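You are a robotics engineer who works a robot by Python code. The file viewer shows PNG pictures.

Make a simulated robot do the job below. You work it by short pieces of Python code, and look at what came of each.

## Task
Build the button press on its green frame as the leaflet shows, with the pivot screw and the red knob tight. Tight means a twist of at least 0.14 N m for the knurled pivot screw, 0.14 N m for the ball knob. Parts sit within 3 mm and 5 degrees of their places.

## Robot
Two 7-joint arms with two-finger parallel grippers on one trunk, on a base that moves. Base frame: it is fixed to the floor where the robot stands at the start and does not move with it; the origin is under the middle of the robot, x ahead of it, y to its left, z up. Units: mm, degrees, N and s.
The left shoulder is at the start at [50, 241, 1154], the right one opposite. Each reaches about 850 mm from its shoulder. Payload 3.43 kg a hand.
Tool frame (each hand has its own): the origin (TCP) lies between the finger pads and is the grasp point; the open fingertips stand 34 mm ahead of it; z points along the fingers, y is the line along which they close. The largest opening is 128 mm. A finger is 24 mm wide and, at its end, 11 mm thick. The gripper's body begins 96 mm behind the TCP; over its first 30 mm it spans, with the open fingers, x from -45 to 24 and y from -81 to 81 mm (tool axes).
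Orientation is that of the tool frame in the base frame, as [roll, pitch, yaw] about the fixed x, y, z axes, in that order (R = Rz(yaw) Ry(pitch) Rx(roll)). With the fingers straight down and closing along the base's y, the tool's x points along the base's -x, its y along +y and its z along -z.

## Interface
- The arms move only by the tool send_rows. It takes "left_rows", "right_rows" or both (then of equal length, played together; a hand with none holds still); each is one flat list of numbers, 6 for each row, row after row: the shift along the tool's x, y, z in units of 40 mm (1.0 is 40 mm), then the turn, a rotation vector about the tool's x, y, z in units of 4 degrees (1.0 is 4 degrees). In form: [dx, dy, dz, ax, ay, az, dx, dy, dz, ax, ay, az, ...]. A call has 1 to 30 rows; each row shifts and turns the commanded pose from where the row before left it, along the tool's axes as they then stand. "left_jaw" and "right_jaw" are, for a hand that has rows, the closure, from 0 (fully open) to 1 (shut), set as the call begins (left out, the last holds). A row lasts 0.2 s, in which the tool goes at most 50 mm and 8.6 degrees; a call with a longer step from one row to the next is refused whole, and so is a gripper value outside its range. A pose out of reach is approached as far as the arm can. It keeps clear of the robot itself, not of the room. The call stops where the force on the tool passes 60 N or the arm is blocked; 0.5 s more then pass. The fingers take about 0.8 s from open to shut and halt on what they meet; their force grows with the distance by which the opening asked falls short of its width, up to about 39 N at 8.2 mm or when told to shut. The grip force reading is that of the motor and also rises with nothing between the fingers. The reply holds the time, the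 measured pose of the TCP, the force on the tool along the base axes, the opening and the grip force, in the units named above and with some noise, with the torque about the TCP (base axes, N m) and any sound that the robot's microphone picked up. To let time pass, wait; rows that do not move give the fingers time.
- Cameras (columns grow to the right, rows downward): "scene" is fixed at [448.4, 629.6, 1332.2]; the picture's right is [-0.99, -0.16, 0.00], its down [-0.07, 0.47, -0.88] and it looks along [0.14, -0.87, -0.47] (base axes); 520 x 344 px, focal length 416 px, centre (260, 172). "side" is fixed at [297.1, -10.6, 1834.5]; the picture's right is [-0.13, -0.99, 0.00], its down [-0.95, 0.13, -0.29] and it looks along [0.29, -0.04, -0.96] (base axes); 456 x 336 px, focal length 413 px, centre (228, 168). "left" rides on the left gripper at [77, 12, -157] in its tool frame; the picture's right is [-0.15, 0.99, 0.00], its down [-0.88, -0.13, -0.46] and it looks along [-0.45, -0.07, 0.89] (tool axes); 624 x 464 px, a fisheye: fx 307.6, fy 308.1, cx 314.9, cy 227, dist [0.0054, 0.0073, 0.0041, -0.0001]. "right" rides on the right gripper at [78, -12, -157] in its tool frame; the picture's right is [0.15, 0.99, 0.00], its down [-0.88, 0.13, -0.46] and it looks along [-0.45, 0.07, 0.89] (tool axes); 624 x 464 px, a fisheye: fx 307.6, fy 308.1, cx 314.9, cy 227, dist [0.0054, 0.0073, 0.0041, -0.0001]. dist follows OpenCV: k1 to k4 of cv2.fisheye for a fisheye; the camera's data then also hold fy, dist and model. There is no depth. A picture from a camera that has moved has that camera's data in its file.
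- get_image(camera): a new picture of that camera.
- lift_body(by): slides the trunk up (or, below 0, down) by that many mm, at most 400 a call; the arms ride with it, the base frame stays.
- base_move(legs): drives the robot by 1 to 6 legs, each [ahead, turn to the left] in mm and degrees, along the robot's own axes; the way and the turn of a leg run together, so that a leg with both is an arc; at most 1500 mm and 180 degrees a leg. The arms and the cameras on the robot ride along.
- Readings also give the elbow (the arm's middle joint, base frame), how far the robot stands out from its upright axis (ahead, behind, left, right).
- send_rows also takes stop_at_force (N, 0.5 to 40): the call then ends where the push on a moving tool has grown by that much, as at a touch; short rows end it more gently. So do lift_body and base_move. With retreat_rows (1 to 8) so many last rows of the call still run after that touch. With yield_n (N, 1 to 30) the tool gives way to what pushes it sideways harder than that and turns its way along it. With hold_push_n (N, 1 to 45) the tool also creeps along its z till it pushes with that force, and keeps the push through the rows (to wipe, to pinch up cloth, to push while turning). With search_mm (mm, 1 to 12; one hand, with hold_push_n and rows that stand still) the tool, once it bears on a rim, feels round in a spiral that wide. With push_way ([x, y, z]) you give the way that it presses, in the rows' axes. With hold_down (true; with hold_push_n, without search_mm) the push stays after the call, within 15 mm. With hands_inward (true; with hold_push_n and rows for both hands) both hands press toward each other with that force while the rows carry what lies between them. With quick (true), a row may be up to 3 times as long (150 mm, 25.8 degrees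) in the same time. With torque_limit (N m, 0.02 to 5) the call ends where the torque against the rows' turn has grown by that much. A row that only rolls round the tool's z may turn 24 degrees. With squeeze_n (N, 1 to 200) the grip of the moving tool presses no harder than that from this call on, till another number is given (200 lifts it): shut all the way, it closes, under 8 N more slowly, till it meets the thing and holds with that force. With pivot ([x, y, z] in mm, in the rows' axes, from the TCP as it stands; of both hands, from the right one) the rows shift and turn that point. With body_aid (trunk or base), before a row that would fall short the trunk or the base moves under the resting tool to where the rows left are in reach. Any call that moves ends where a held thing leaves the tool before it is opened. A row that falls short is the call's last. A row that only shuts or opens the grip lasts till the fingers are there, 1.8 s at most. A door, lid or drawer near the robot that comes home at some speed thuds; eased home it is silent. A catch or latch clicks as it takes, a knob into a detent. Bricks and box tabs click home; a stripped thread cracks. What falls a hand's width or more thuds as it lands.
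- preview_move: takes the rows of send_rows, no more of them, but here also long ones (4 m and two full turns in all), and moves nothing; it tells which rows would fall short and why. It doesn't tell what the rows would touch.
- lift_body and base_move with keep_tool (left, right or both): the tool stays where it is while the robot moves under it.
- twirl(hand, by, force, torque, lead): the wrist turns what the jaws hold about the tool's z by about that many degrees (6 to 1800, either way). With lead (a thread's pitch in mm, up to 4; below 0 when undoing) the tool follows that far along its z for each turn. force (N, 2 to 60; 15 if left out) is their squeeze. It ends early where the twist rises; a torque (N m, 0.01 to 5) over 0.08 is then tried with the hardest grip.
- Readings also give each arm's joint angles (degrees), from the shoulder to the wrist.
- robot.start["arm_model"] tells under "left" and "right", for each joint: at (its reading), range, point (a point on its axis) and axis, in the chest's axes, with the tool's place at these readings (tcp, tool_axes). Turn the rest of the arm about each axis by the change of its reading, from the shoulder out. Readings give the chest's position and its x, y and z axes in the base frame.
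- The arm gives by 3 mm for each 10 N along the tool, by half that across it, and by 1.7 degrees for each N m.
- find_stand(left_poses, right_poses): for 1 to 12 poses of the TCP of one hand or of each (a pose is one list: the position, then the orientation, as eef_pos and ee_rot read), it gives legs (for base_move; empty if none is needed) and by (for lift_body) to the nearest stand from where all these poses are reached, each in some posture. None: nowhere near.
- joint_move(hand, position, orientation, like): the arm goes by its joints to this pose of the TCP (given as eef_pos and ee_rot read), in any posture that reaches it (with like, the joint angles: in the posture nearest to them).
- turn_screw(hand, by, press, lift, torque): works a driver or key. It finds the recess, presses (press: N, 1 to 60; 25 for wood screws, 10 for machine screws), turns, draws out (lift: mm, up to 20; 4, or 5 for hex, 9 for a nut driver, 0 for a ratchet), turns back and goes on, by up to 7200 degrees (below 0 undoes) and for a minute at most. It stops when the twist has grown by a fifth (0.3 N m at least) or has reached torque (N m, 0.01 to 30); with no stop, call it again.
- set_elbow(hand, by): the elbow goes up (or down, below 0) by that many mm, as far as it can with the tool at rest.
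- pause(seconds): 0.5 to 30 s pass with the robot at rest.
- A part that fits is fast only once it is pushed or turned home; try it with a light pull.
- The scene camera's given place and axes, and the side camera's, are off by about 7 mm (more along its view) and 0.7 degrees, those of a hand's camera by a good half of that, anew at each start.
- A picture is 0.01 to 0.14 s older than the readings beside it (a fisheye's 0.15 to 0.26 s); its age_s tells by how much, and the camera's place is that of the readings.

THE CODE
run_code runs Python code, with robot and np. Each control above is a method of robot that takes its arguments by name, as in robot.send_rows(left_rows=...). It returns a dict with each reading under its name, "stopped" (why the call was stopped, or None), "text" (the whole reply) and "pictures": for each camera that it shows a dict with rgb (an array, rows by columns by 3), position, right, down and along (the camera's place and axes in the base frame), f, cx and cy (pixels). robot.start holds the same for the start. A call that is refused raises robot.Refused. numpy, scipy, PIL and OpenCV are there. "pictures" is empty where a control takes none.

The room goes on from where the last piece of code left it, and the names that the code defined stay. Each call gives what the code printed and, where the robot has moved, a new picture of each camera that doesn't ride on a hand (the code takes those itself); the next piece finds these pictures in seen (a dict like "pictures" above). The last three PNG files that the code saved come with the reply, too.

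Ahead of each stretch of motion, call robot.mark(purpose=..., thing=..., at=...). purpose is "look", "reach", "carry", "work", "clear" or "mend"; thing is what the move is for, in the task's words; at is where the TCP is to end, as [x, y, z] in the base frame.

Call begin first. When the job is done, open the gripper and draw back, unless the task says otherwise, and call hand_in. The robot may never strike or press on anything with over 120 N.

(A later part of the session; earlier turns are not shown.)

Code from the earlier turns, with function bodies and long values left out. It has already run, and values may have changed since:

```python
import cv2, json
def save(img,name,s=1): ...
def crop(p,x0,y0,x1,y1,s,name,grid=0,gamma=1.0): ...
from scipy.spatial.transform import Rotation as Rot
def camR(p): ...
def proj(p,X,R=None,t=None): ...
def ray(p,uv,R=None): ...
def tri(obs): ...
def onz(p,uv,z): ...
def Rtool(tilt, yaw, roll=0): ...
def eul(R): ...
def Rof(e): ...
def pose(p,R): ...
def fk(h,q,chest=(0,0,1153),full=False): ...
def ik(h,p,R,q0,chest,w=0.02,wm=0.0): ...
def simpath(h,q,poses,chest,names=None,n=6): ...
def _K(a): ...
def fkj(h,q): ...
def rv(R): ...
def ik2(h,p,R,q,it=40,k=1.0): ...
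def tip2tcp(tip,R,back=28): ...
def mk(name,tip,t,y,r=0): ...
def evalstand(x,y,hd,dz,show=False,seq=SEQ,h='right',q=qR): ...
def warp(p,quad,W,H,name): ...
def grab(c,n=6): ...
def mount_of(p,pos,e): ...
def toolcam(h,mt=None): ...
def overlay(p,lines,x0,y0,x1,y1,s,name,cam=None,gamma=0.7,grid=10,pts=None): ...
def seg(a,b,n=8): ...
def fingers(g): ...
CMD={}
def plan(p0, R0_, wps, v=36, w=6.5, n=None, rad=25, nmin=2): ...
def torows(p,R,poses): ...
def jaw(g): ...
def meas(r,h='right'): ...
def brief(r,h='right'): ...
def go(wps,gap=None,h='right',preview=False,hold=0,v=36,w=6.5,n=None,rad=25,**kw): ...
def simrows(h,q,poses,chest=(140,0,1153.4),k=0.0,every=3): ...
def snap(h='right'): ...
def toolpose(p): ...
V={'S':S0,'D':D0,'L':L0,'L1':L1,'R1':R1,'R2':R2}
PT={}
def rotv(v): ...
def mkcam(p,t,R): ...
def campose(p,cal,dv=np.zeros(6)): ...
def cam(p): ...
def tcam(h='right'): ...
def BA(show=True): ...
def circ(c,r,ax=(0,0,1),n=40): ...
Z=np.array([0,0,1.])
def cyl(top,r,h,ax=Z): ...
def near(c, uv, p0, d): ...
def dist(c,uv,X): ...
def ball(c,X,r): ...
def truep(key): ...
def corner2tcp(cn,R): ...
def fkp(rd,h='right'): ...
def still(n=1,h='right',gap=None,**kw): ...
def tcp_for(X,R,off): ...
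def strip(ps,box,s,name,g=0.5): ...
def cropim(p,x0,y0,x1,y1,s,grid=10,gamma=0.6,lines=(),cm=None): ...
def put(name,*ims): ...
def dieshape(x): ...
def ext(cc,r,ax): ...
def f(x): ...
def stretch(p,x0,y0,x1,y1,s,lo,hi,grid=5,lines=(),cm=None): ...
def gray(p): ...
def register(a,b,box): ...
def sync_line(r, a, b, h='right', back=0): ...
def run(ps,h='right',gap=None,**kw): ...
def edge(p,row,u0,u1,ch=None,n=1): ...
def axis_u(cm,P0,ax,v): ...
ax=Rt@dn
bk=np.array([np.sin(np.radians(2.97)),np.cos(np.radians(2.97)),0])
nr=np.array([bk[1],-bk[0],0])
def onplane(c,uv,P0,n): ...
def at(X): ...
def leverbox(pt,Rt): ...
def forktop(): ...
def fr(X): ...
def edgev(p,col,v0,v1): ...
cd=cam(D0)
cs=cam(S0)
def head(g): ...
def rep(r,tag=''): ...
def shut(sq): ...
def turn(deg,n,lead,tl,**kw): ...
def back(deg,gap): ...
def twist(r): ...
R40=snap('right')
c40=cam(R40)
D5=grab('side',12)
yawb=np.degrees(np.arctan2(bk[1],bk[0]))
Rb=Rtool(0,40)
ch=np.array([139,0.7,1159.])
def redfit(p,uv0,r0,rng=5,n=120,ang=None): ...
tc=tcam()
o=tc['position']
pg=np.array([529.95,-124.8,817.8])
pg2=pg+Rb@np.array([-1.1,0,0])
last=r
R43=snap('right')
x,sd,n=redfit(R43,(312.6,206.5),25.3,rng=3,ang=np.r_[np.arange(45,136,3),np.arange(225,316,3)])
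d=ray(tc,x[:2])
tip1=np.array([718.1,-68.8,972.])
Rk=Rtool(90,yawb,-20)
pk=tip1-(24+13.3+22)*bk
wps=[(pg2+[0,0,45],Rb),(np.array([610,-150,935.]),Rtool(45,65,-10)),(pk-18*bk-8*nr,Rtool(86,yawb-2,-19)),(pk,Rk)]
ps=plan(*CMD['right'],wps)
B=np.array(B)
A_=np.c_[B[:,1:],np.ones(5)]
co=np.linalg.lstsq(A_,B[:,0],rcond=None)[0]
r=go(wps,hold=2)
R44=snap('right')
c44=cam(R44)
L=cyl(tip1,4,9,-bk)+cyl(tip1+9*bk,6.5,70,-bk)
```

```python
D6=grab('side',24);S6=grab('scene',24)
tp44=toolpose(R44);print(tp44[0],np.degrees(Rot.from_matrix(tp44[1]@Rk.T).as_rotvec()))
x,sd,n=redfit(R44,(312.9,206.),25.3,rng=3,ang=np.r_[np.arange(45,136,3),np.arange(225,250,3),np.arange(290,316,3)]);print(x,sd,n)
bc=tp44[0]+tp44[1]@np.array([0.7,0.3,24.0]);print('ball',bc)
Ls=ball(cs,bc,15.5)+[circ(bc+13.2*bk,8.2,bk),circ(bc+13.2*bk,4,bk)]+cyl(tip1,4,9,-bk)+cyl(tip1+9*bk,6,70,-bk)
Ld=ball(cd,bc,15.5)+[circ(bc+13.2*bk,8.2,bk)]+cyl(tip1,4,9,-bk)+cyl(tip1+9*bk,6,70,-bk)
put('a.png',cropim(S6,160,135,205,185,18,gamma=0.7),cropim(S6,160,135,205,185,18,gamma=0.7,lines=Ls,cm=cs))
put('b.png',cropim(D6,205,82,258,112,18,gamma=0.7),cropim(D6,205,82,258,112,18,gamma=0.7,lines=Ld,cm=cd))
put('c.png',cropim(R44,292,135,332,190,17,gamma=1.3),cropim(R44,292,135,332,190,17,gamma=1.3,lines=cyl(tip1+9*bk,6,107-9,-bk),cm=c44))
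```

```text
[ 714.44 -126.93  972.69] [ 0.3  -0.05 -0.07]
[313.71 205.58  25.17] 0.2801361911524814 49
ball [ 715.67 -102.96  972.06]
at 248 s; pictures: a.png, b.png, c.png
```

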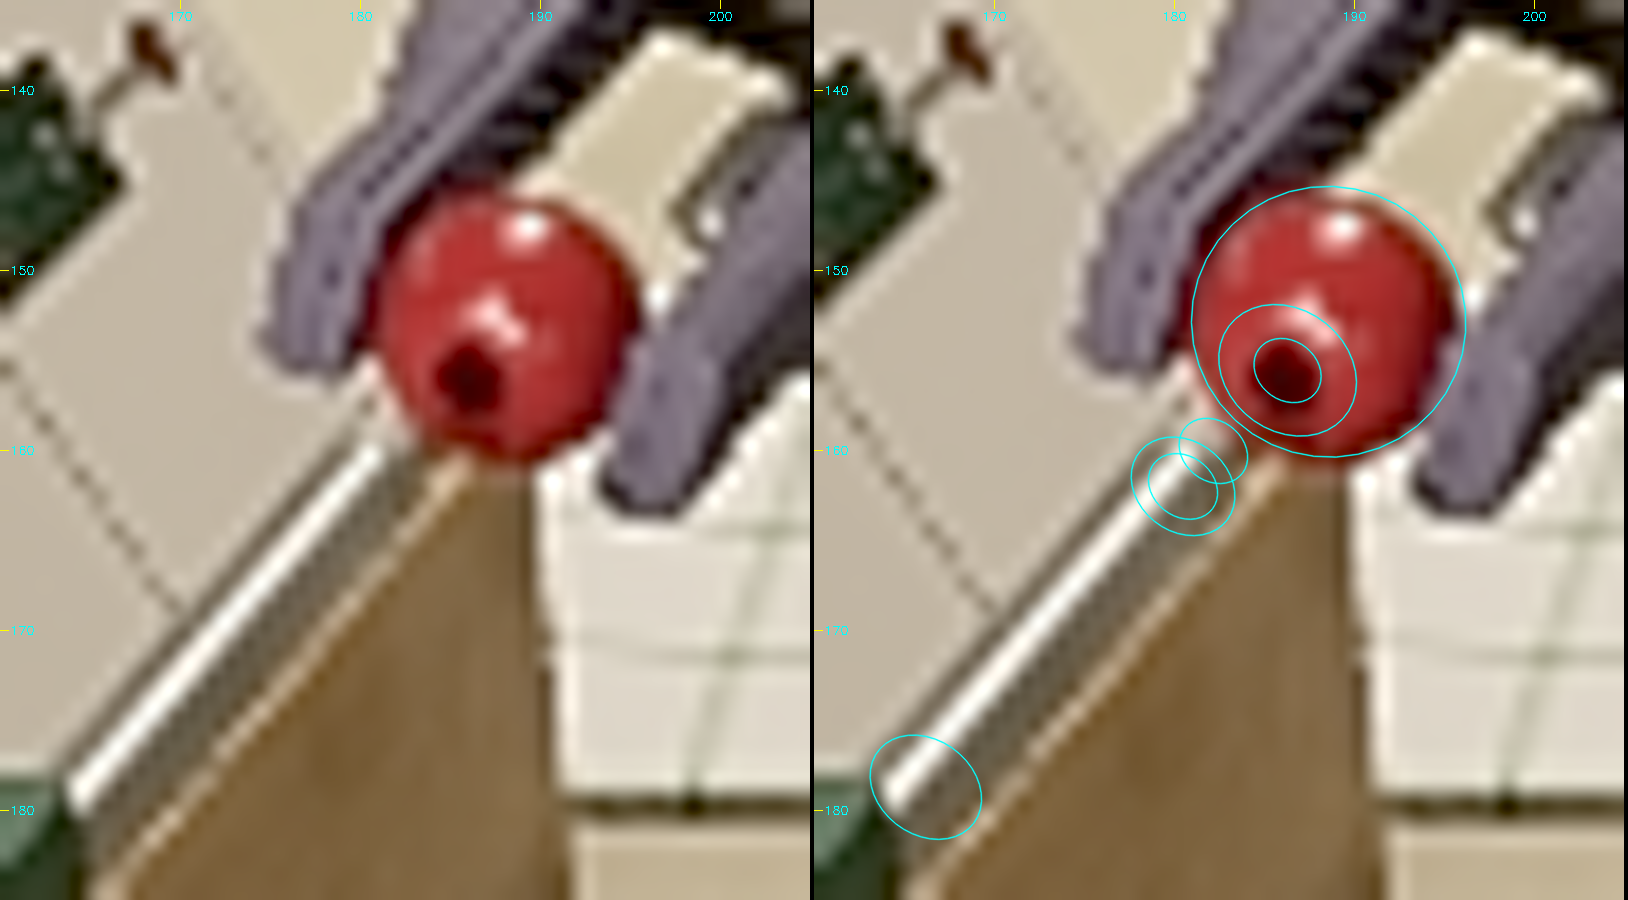

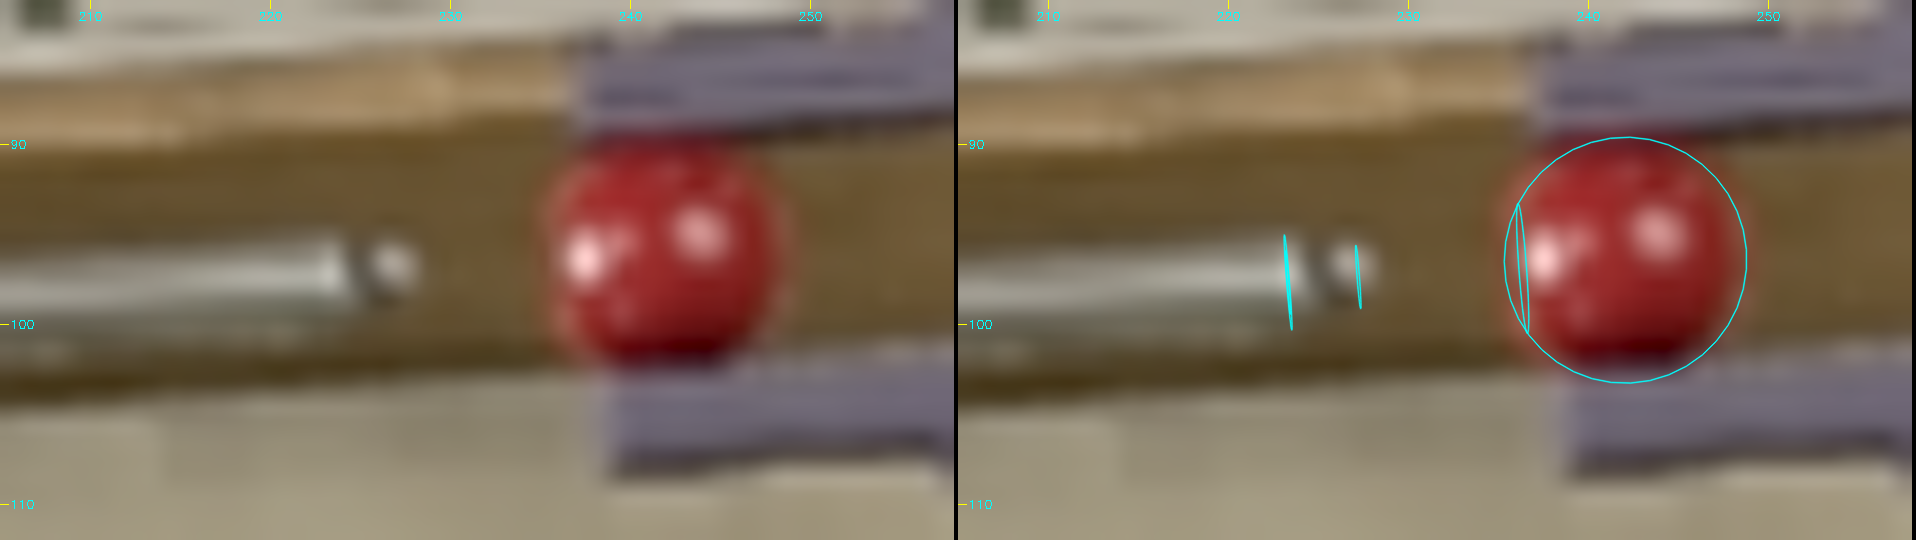

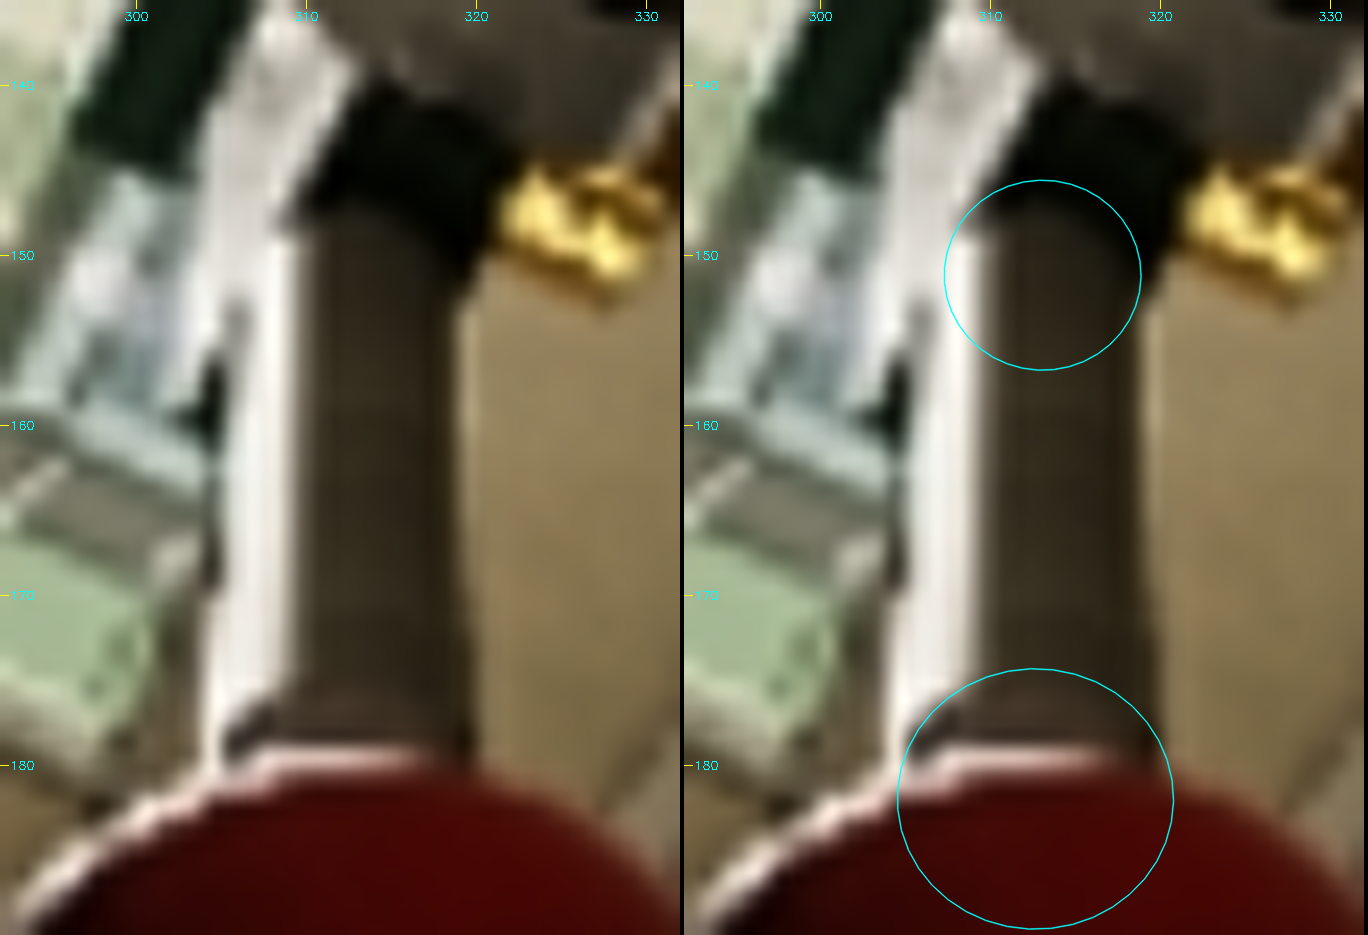

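```python
from scipy.ndimage import map_coordinates
import matplotlib; matplotlib.use('Agg'); import matplotlib.pyplot as plt
def across(p,c,s0,s1,P0,rng=14):
    # profile across the rod, in mm at the rod, averaged along it
    img=p['rgb'].astype(float);ts=np.linspace(-rng,rng,141);out=[]
    for s in np.linspace(s0,s1,40):
        X=P0+s*bk;v=X-c['position'];n=np.cross(v,bk);n/=np.linalg.norm(n)
        uv=proj(c,X+np.outer(ts,n));out.append([map_coordinates(img[...,k],[uv[:,1]-.5,uv[:,0]-.5],order=1) for k in range(3)])
    return ts,np.mean(out,0),n
fig,ax=plt.subplots(3,3,figsize=(18,12))
for j,(nm,p,c) in enumerate([('scene',S6,cs),('side',D6,cd),('hand',R44,c44)]):
    for i,(s0,s1) in enumerate([(16,45) if nm!='hand' else (14,28),(60,85)]):
        ts,pr,n=across(p,c,s0,s1,tip1)
        for k,cc in enumerate('rgb'): ax[i,j].plot(ts,pr[k],cc)
        ax[i,j].set_title(nm+str((s0,s1))+str(n.round(2)));ax[i,j].grid();ax[i,j].set_xticks(range(-14,15,2))
    ts,pr,n=across(p,c,-2,2,bc,rng=22)
    for k,cc in enumerate('rgb'): ax[2,j].plot(ts,pr[k],cc)
    ax[2,j].grid();ax[2,j].set_xticks(range(-22,23,2))
plt.tight_layout();plt.savefig('a.png',dpi=100)
```

```text
Traceback (most recent call last):
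  File "code99", line 2, in <module>
    import matplotlib; matplotlib.use('Agg'); import matplotlib.pyplot as plt
    ^^^^^^^^^^^^^^^^^
ModuleNotFoundError: No module named 'matplotlib'
at 248 s; pictures: none, as the robot has not moved
```

```python
from scipy.ndimage import map_coordinates
def across(p,c,s0,s1,P0,rng=14):
    img=p['rgb'].astype(float);ts=np.linspace(-rng,rng,141);out=[]
    for s in np.linspace(s0,s1,40):
        X=P0+s*bk;v=X-c['position'];n=np.cross(v,bk);n/=np.linalg.norm(n)
        uv=proj(c,X+np.outer(ts,n));out.append([map_coordinates(img[...,k],[uv[:,1]-.5,uv[:,0]-.5],order=1) for k in range(3)])
    return ts,np.mean(out,0),n
def plot(ts,pr,title,W=620,H=300):
    im=np.full((H,W,3),255,np.uint8);fx=lambda t:(t-ts[0])/(ts[-1]-ts[0])*(W-1)
    for t in range(int(ts[0]),int(ts[-1])+1,2):
        cv2.line(im,(int(fx(t)),0),(int(fx(t)),H),(200,200,200) if t else (0,0,0),1);cv2.putText(im,str(t),(int(fx(t))-8,H-4),0,0.35,(0,0,0),1)
    for k,cc in enumerate([(255,0,0),(0,160,0),(0,0,255)]):
        cv2.polylines(im,[np.round(np.c_[fx(ts),H-20-pr[k]]*16).astype(np.int32)],False,cc,1,cv2.LINE_AA,4)
    cv2.putText(im,title,(4,14),0,0.45,(0,0,0),1);return im
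cols=[]
for j,(nm,p,c) in enumerate([('scene',S6,cs),('side',D6,cd),('hand',R44,c44)]):
    col=[]
    for i,(s0,s1) in enumerate([(16,45) if nm!='hand' else (28,40),(60,85)]):
        ts,pr,n=across(p,c,s0,s1,tip1);col.append(plot(ts,pr,nm+str((s0,s1))+str(n.round(2))))
    ts,pr,n=across(p,c,-2,2,bc,rng=22);col.append(plot(ts,pr,'ball'))
    cols.append(np.vstack(col))
put('a.png',*cols)
```

```text
at 248 s; pictures: a.png
```

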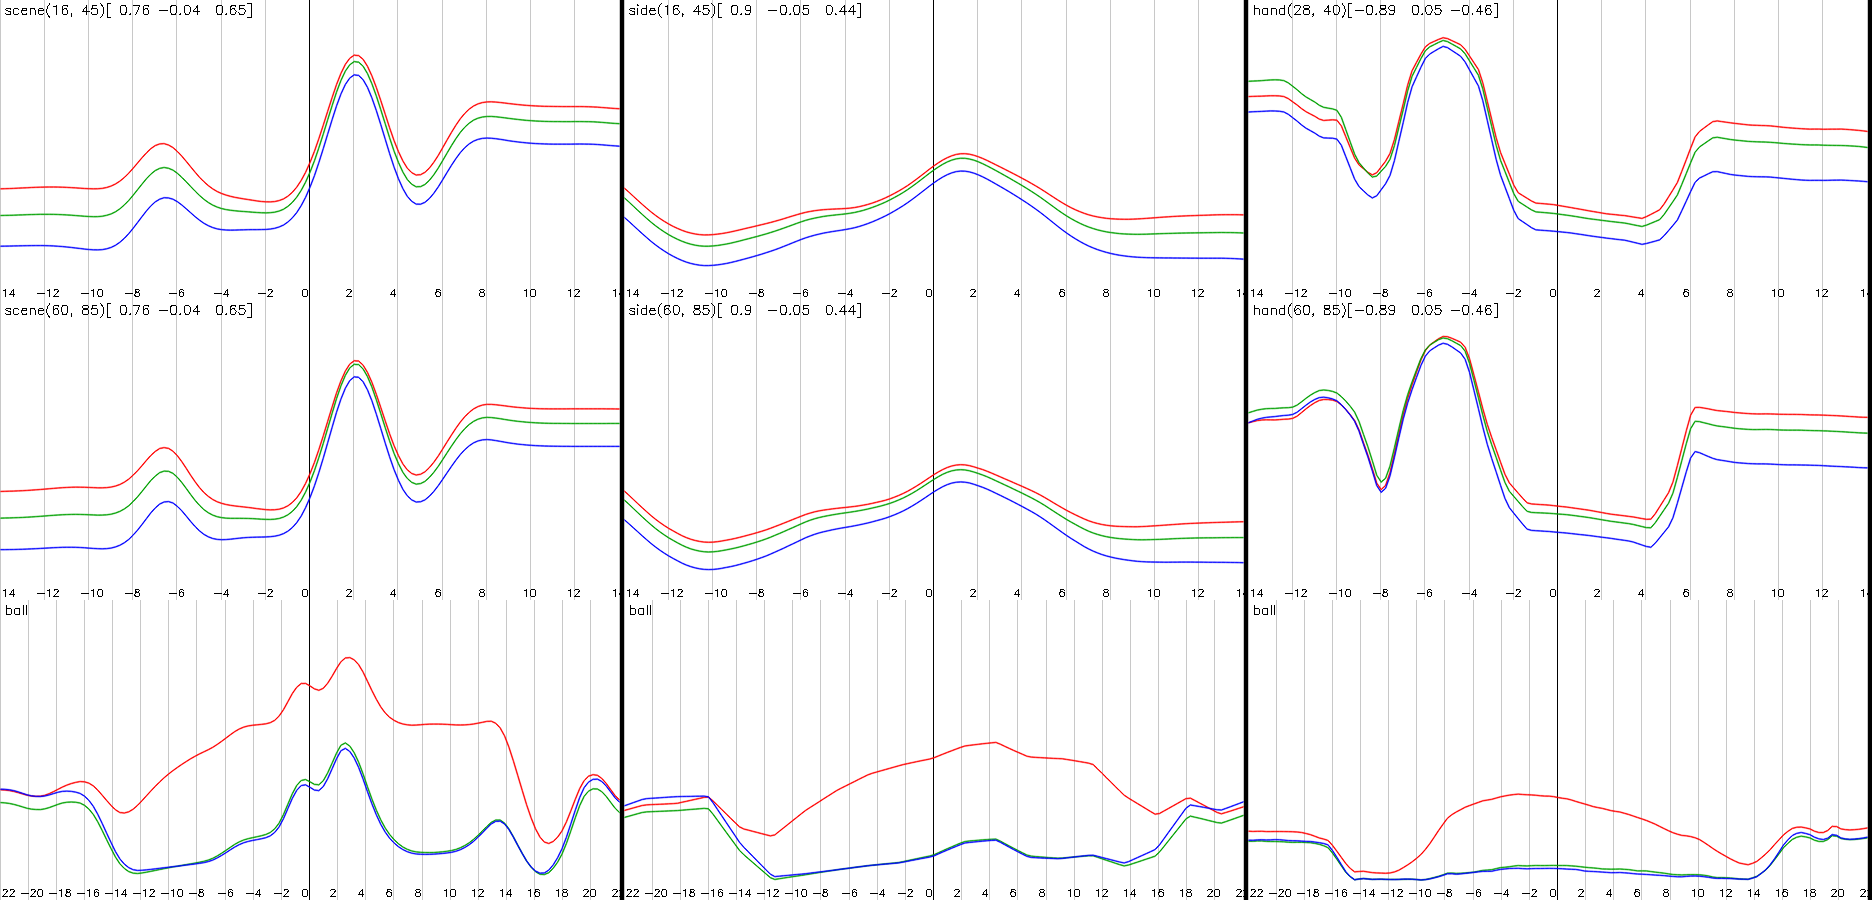

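```python
R39=V['R39'];c39=cam(R39)
cols=[]
for nm,p,c in [('R40',R40,c40),('R39',R39,c39)]:
    col=[]
    for (s0,s1) in [(14,26),(40,60),(70,90)]:
        ts,pr,n=across(p,c,s0,s1,tip1);col.append(plot(ts,pr,nm+str((s0,s1))+str(n.round(2))))
    cols.append(np.vstack(col))
put('a.png',*cols)
# screw head face centre in R40 as a check on that picture's pose
hf=PT['piv']-np.array([0,0,0.])
for dd in (14,16,18,20): print(dd,proj(c40,PT['piv']-dd*nr))
put('b.png',cropim(R40,290,150,335,200,16,gamma=0.7),cropim(R40,290,150,335,200,16,gamma=0.7,lines=[circ(PT['piv']-16*nr,12,nr)],cm=c40))
print(tp44, fr(PT['piv']),fr(tip1),fr(bc))
```

```text
14 [[311.73 177.63]]
16 [[311.73 178.42]]
18 [[311.72 179.23]]
20 [[311.72 180.05]]
(array([ 714.44, -126.93,  972.69]), array([[ 0.34, -0.94,  0.05],
       [-0.01,  0.05,  1.  ],
       [-0.94, -0.34,  0.01]])) [-15.22  77.2  971.8 ] [  -0.23 -114.81  972.  ] [  -0.88 -149.05  972.06]
at 248 s; pictures: a.png, b.png
```

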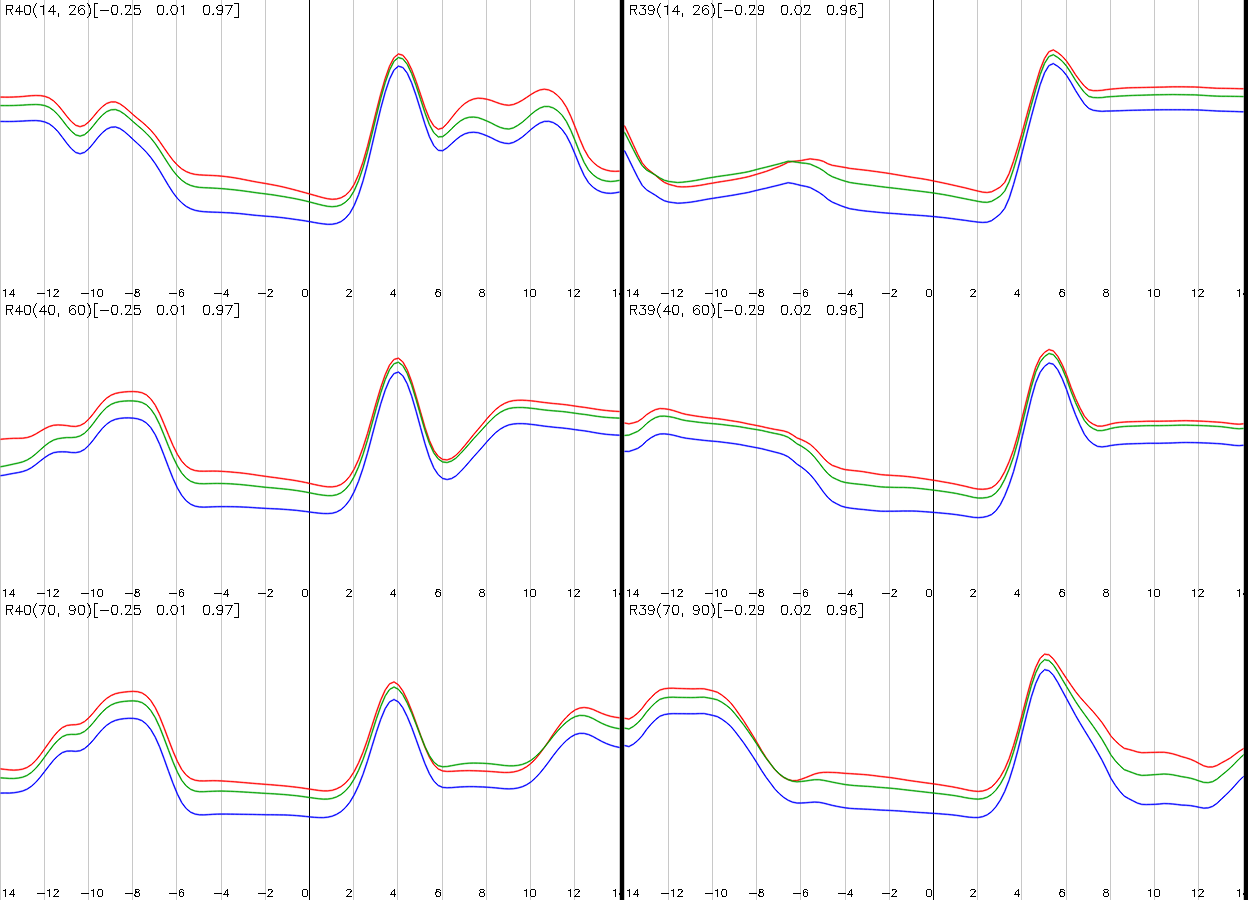

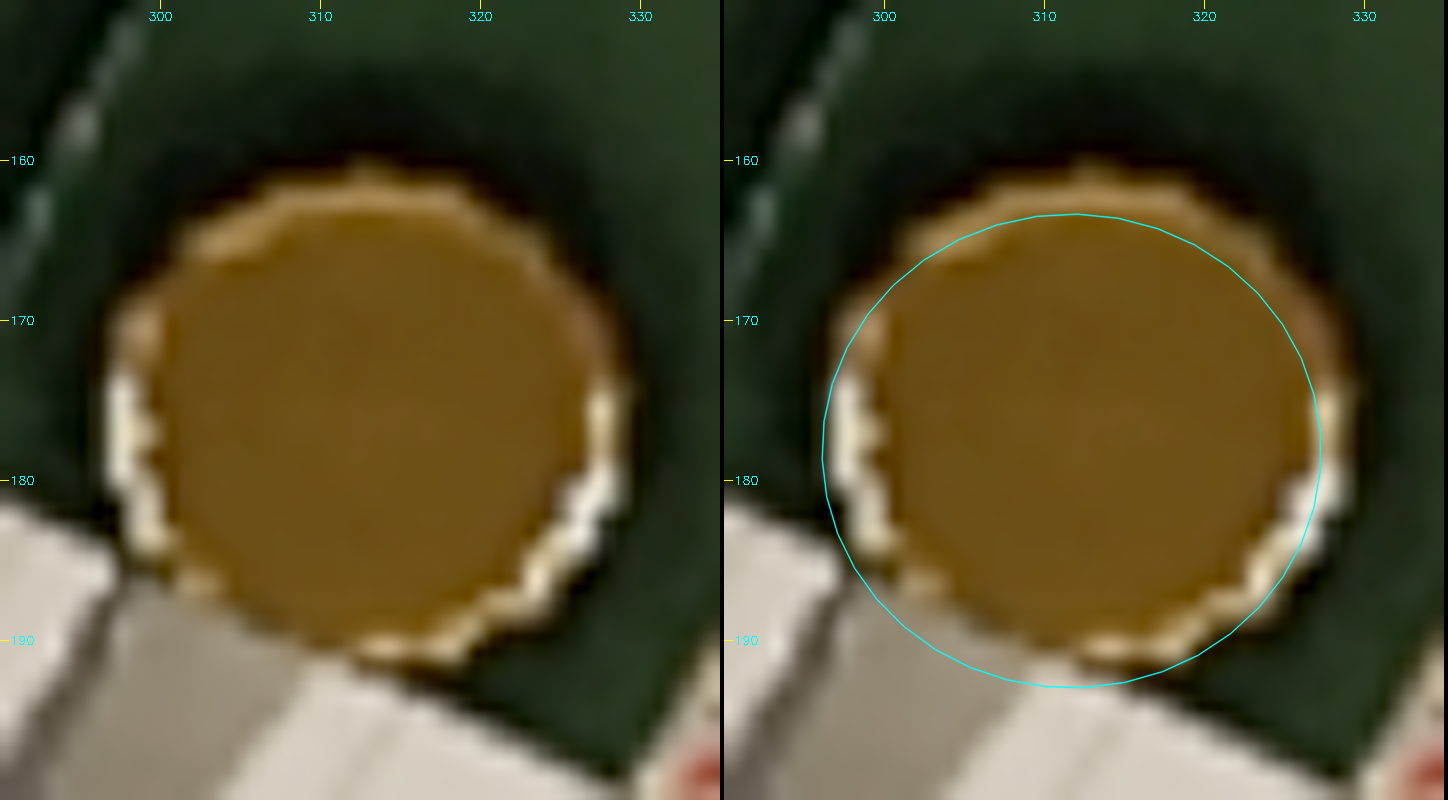

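```python
p0=CMD['right'][0];a_=p0+1.3*nr+np.array([0,0,0.15])+12*bk;b_=a_+13*bk
Rk2=rotv([-0.25,0,0])@Rk
ps=[(p0+0.8*nr+4*bk,Rk2),(p0+1.3*nr+9*bk+[0,0,0.15],Rk2),(a_,Rk2)]+[(a_+s*bk,Rk2) for s in np.arange(1,13.1,1.0)]
r=run(ps,stop_at_force=3)
print(r['text'][:300])
pm,Rm=meas(r);print('advance',(pm-tp44[0])@bk,fr(pm))
R45=snap('right');R45['wc']=0;tp45=toolpose(R45);print(fr(tp45[0]),(tp45[0]-tp44[0])@bk)
x,sd,n=redfit(R45,(312.9,206.),25.3,rng=3,ang=np.r_[np.arange(45,136,3),np.arange(225,250,3),np.arange(290,316,3)]);print(x,sd,n)
D7=grab('side',16)
put('a.png',cropim(R45,275,130,355,240,8,gamma=0.8),cropim(D7,205,82,258,112,18,gamma=0.7))
```

```text
right t 252.2 stop stopped in row 16 (right hand): the force on the tool changed by as much as was asked; the commanded pose now lies on the row's line, as far along as the tool got pos [ 717.5 -104.1  971.9] meas-cmd [-0.12 -0.98 -0.25] [ 0.03 -0.19  0.33] F [-1.6, -1.1, -0.6] T [0.03, -0.01, -0.02] gap 30.0 grip 22.5 q [47.0, 26.6, -32.5, 55.4, 130.1, -79.2, -108.6] chest [138.1, 1.2, 1160.5]
{"right joints allow a turn about the tool's z of": [290.0, -70.0], 'stopped in row 16 (right hand)': "the force on the tool changed by as much as was asked; the commanded pose now lies on the row's line, as far along as the tool got"}
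time_s: 252.2
left_eef_pos: [545.3, 399.0, 948.7]
left_ee_rot: [179.8, 40.2, 172.0]
left_wrist_force: [0.7, 0.4, -0.6]
left_ft_torque: [-0.02, -0.01, 0.02]
left_finger_gap: 51.2
left_grip_force: 0.1
left_joint angles: [98.4, 106.5, -104.2, 134.4, -113.2, 50.3, -153.0]
left_elbow: [122.2, 546.0, 1145
advance 22.960555576122044 [   1.   -150.09  971.9 ]
[   0.65 -150.    972.46] 23.054767965090797
[313.73 205.56  25.19] 0.29833161664876523 49
at 252 s; pictures: scene, side, a.png
```

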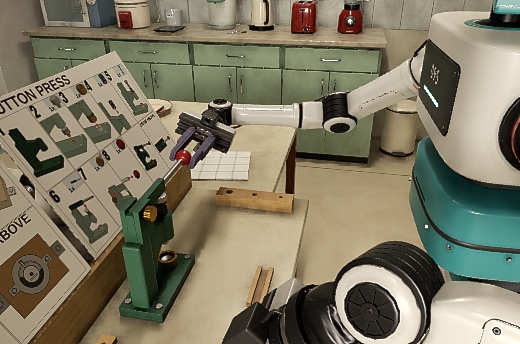

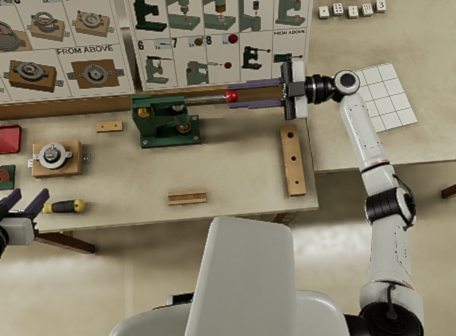

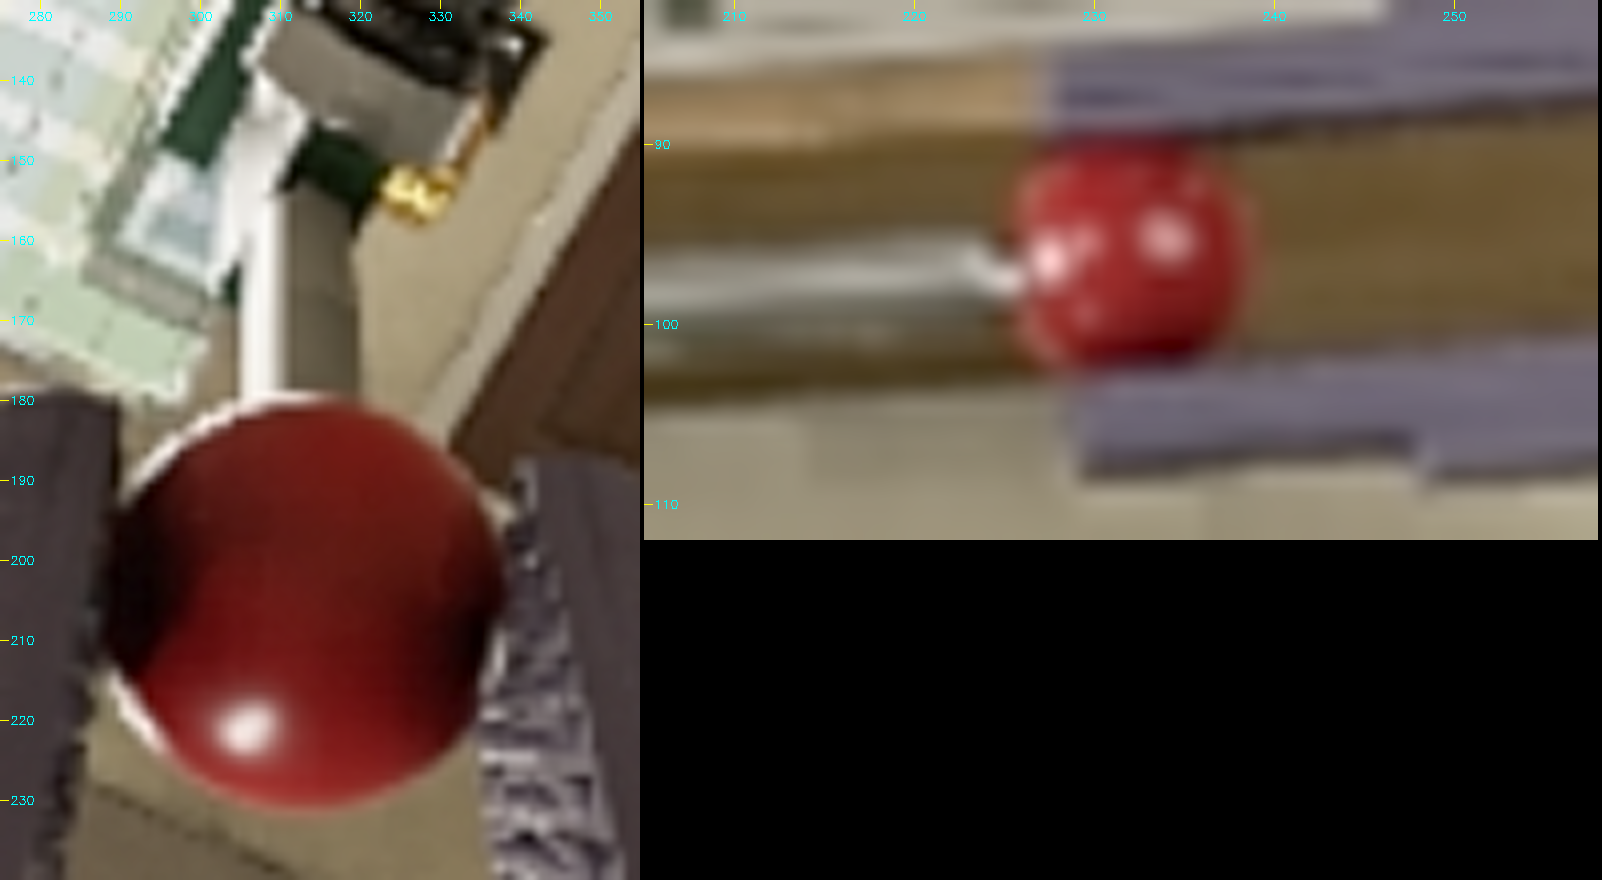

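```python
Rref=Rtool(90,yawb,0)
robot.mark(purpose="work",thing="red ball knob",at=[float(x) for x in tp45[0]+4.5*bk])
rows=[0,0,0,0,0,21/4]*10
try:
    r=robot.send_rows(right_rows=rows,pivot=[0.7,0.2,24],hold_push_n=5,torque_limit=0.2)
except robot.Refused as e:
    print('refused',e)
    r=robot.send_rows(right_rows=[0,0,0,0,0,8.4/4]*25,pivot=[0.7,0.2,24],hold_push_n=5,torque_limit=0.2)
rep(r,'first');print(fr(meas(r)[0]))
R46=snap('right');R46['wc']=0;tp46=toolpose(R46);print(fr(tp46[0]))
x,sd,n=redfit(R46,(312.9,206.),25.3,rng=3,ang=np.r_[np.arange(45,136,3),np.arange(225,250,3),np.arange(290,316,3)]);print(x,sd,n)
D8=grab('side',16)
put('a.png',cropim(R46,275,130,355,240,8,gamma=0.8),cropim(D8,205,82,258,112,18,gamma=0.7))
```

```text
first t 254.8 stop  roll -170 pos [ 718.3 -104.3  971.4] Ftool [ 0.65  0.34 -5.09] Ttool [-0.06  0.1  -0.04] gap 30.0 grip 22.0 elbow [412.3, -396.1, 1014.6] q [54.1, 33.1, -54.0, 55.4, 149.4, -72.8, 94.2] []
[   1.81 -150.25  971.4 ]
[   1.07 -149.7   970.87]
[312.51 205.15  25.12] 1.1123056036828516 49
at 255 s; pictures: scene, side, a.png
```

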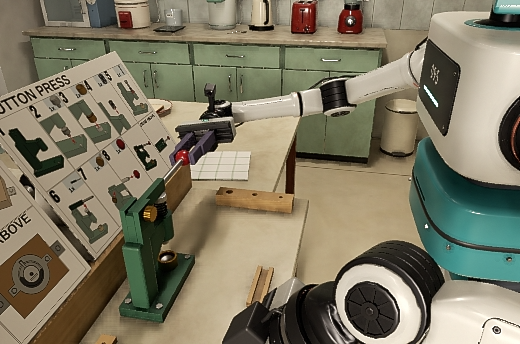

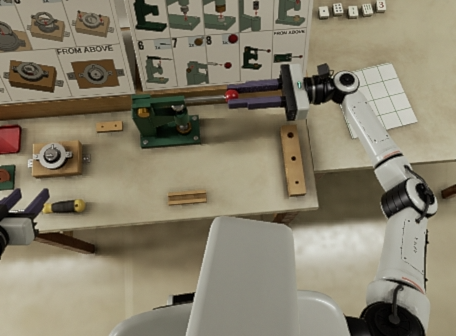

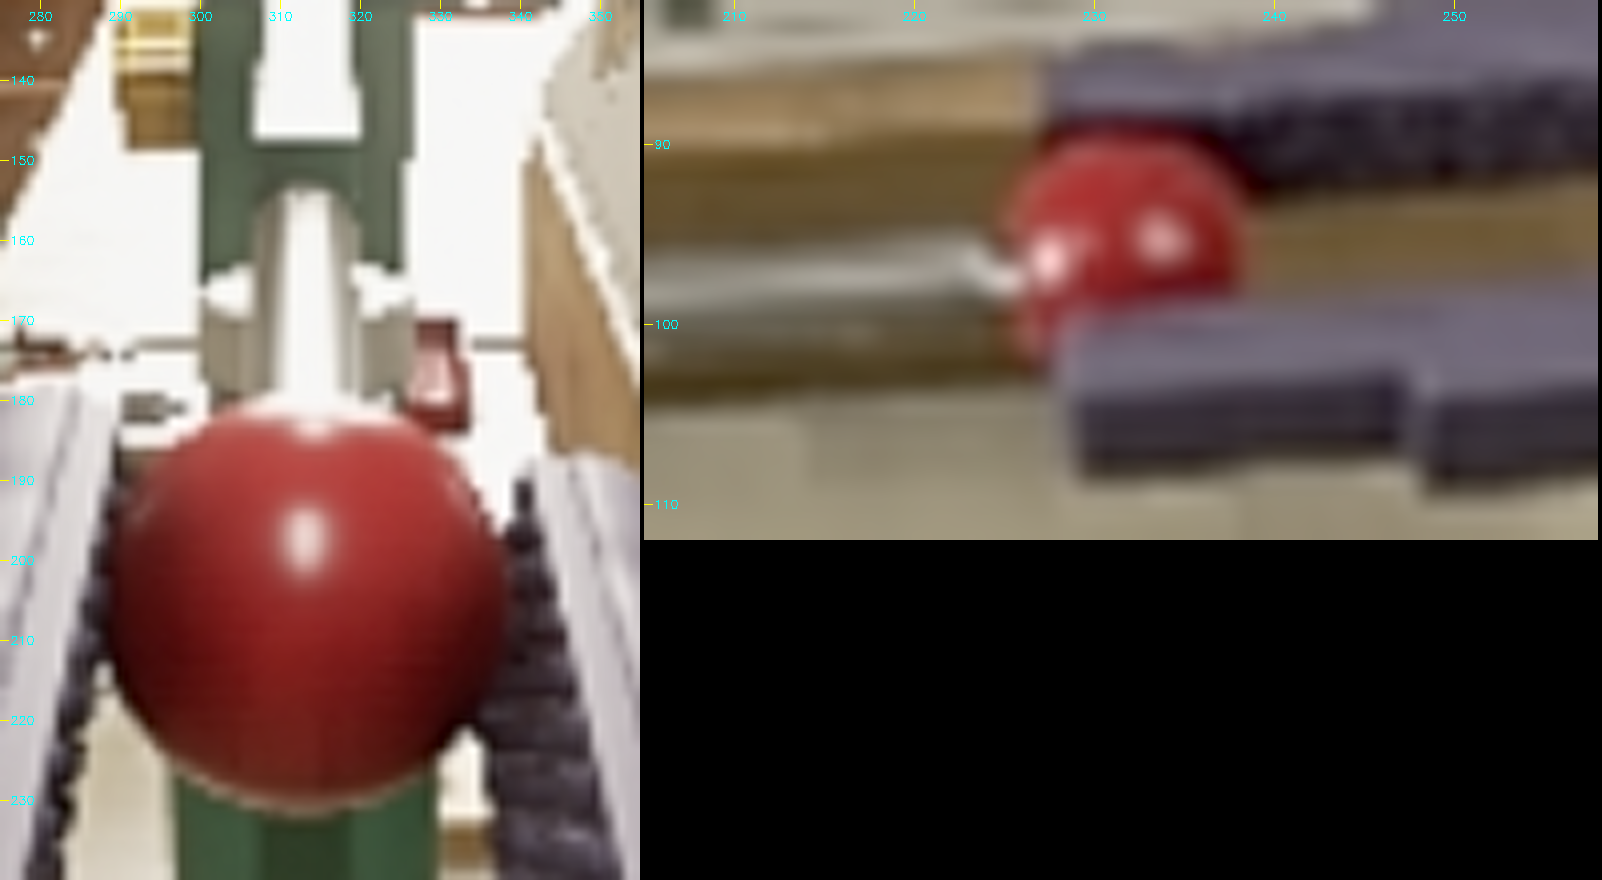

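```python
r=robot.send_rows(right_rows=[0,0,0,0,0,22/4]*2,pivot=[0.7,0.2,24],hold_push_n=4,torque_limit=0.2);rep(r,'more');print(fr(meas(r)[0]))
r=robot.send_rows(right_rows=[0,0,-1.25/40,0,0,0]*2+[0.]*12);rep(r,'pull');print(fr(meas(r)[0]))
R47=snap('right');R47['wc']=0;tp47=toolpose(R47);print(fr(tp47[0]))
D9=grab('side',16)
put('a.png',cropim(R47,275,130,355,240,8,gamma=0.8),cropim(D9,205,82,258,112,18,gamma=0.7))
```

```text
more t 255.7 stop  roll -126 pos [ 717.2 -104.1  970.5] Ftool [ 0.8  -0.01 -4.78] Ttool [ 0.07  0.06 -0.02] gap 30.0 grip 21.9 elbow [415.3, -397.9, 1022.9] q [56.2, 34.4, -59.5, 55.7, 154.5, -71.6, 136.0] []
[   0.7 -150.1  970.5]
pull t 256.5 stop  roll -126 pos [ 716.1 -103.9  971.1] Ftool [ 0.66 -0.39 -0.09] Ttool [-0.07  0.08 -0.05] gap 30.0 grip 21.9 elbow [412.1, -400.2, 1016.2] q [54.8, 34.0, -56.6, 56.1, 152.1, -72.0, 137.1] []
[  -0.41 -149.96  971.1 ]
[  -0.58 -149.38  970.99]
at 257 s; pictures: scene, side, a.png
```

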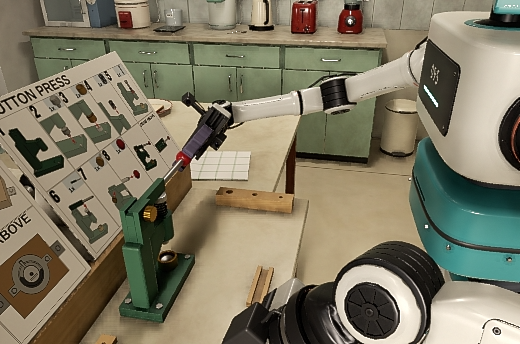

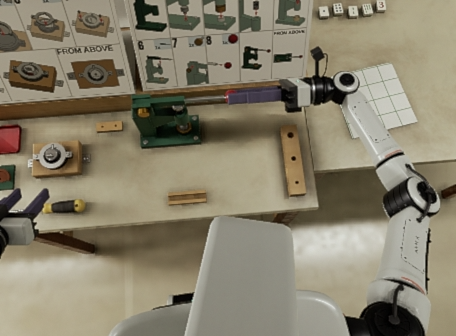

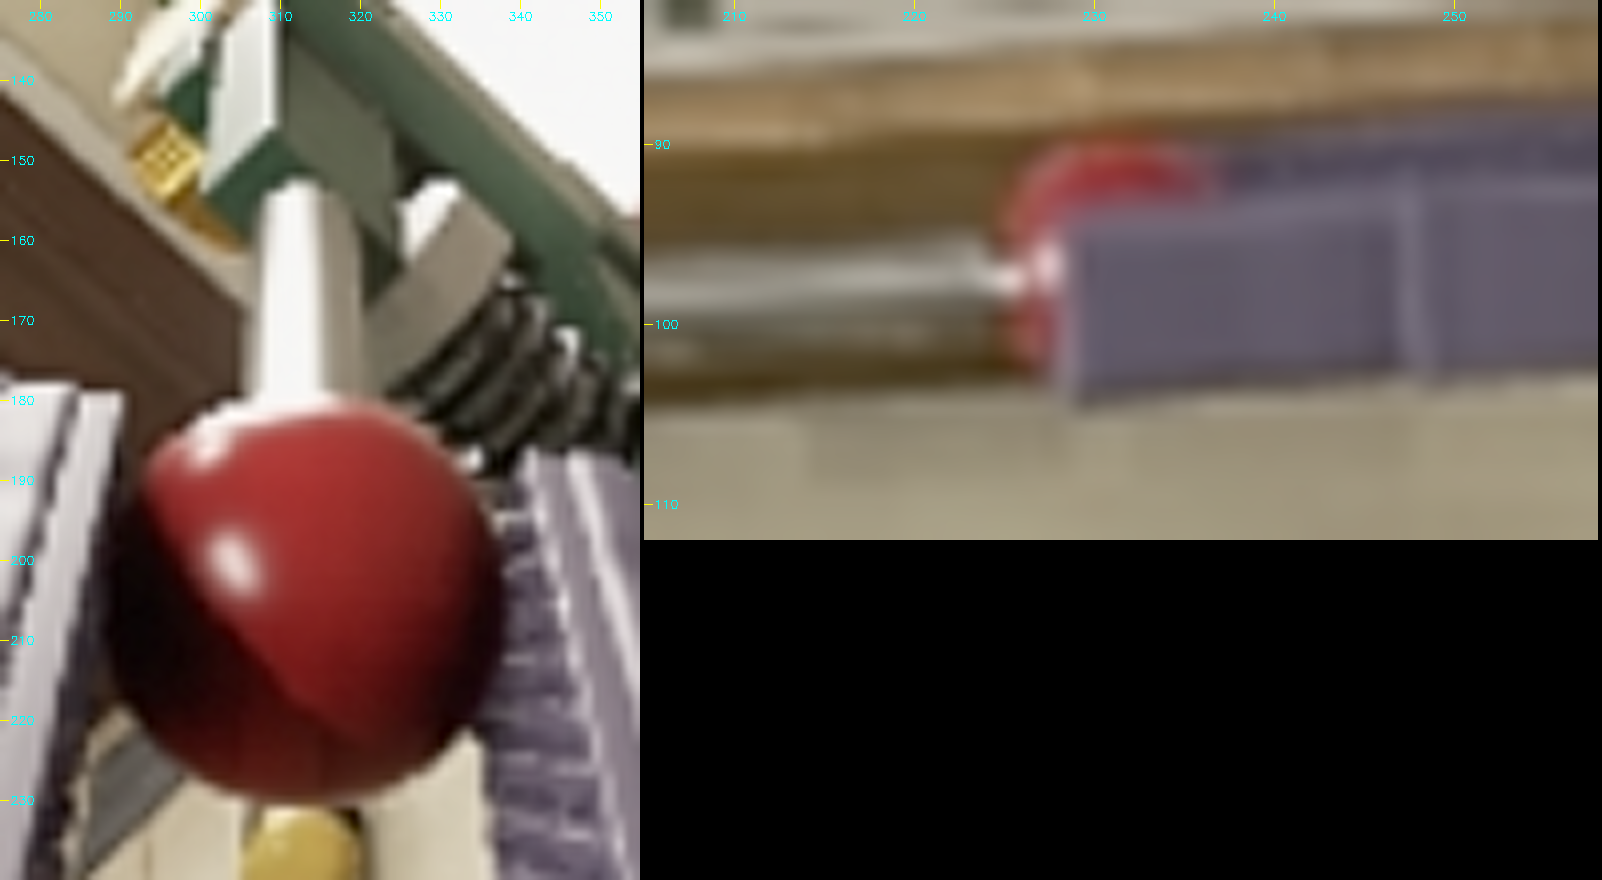

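```python
r=robot.send_rows(right_rows=[0,0,-1.5/40,0,0,0]+[0.]*12);rep(r,'pull');print(fr(meas(r)[0]))
R48=snap('right');R48['wc']=0;tp48=toolpose(R48);print(fr(tp48[0]))
D10=grab('side',16)
put('a.png',cropim(D9,205,82,258,112,18,gamma=0.7),cropim(D10,205,82,258,112,18,gamma=0.7))
```

```text
pull t 257.8 stop  roll -126 pos [ 717.1 -104.7  970.6] Ftool [-0.41  0.07  1.99] Ttool [ 0.02  0.06 -0.04] gap 30.0 grip 22.6 elbow [412.2, -399.1, 1013.1] q [53.9, 33.3, -53.9, 55.5, 149.6, -73.0, 138.0] []
[   0.63 -150.71  970.6 ]
[  -0.02 -150.57  970.79]
at 258 s; pictures: scene, side, a.png
```

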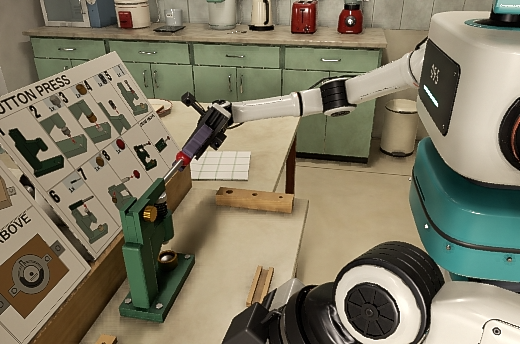

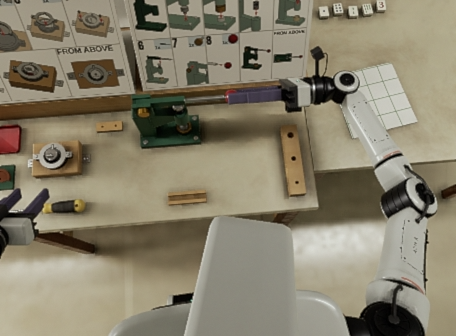

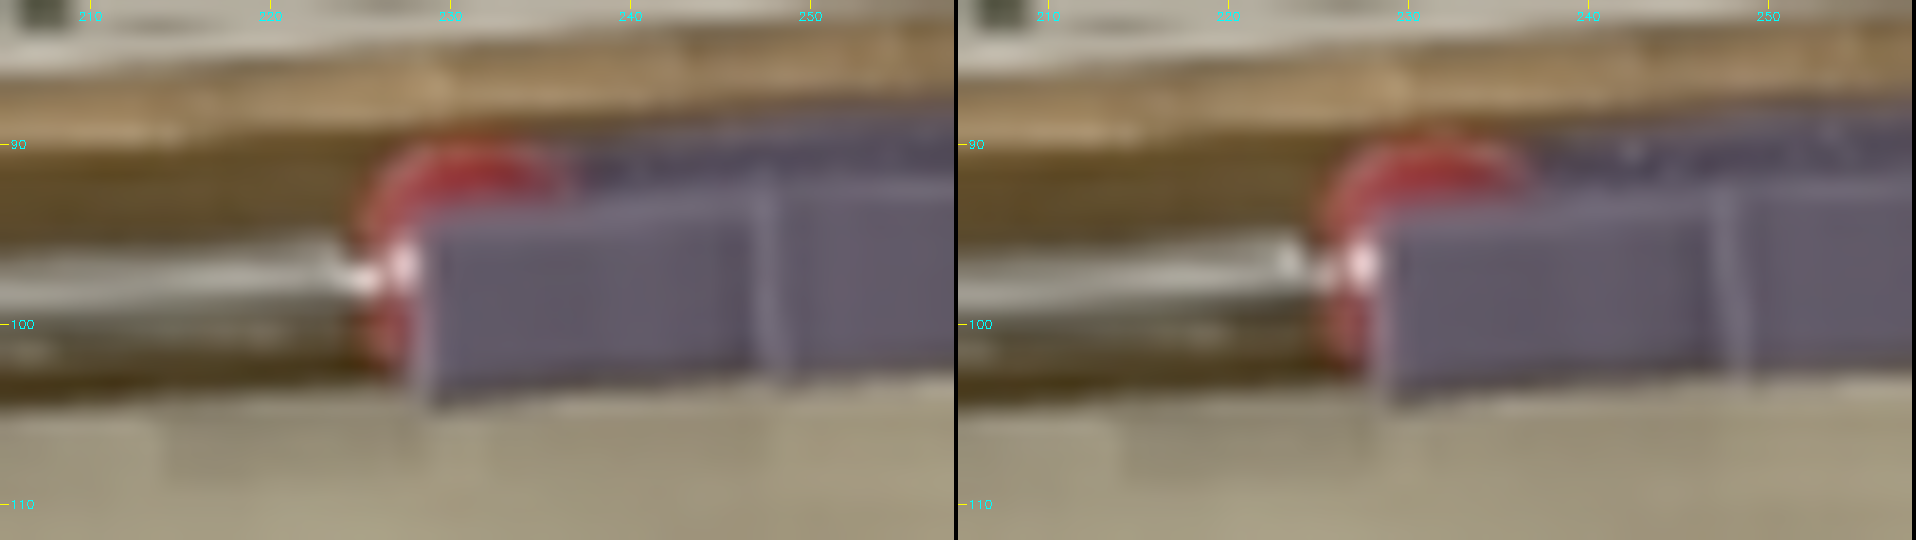

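```python
r=robot.send_rows(right_rows=[0.]*6,right_jaw=jaw(40));rep(r,'open')
r=robot.send_rows(right_rows=[0.6/40,0.2/40,1.0/40,0,0,-6/4]+[0,0,0,0,0,-22.5/4]*11+[0.]*6);rep(r,'back');print(fr(meas(r)[0]))
def balloff(tag=''):
    p=snap('right');p['wc']=0;tp=toolpose(p)
    x,sd,n=redfit(p,(312.9,206.),25.3,rng=4,ang=np.r_[np.arange(30,150,3),np.arange(215,250,3),np.arange(290,326,3)])
    d=ray(tc,x[:2]);X=o+d*(24-o[2])/d[2];print(tag,'fit',x,round(sd,2),'ball in tool (z=24)',X,'tool fr',fr(tp[0]),'rot',np.degrees(Rot.from_matrix(Rtool(90,yawb,0).T@tp[1]).as_rotvec()))
    return p
R49=balloff()
D11=grab('side',16)
put('a.png',cropim(R49,275,130,355,240,8,gamma=0.8,lines=ball(tc,np.array([0,0,24.]),15.5),cm=tc),cropim(D11,205,82,258,112,18,gamma=0.7))
```

```text
open t 259.1 stop  roll -126 pos [ 717.2 -105.1  970.7] Ftool [-0.1   0.79  0.42] Ttool [ 0.04 -0.01  0.01] gap 40.1 grip 0.1 elbow [412.2, -399.1, 1013.1] q [53.9, 33.2, -53.8, 55.5, 149.6, -73.0, 138.0] []
back t 262.0 stop  roll -20 pos [ 716.8 -102.7  971.3] Ftool [-0.23 -0.26  0.81] Ttool [ 0.   -0.   -0.02] gap 40.1 grip 0.1 elbow [406.0, -333.7, 955.4] q [43.1, 18.4, -14.1, 55.5, 112.6, -86.9, -103.7] []
[   0.23 -148.73  971.3 ]
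 fit [313.08 206.88  25.18] 0.57 ball in tool (z=24) [ 0.07  0.27 24.  ] tool fr [  -1.05 -148.75  971.73] rot [ -0.45   0.06 -19.76]
at 262 s; pictures: scene, side, a.png
```

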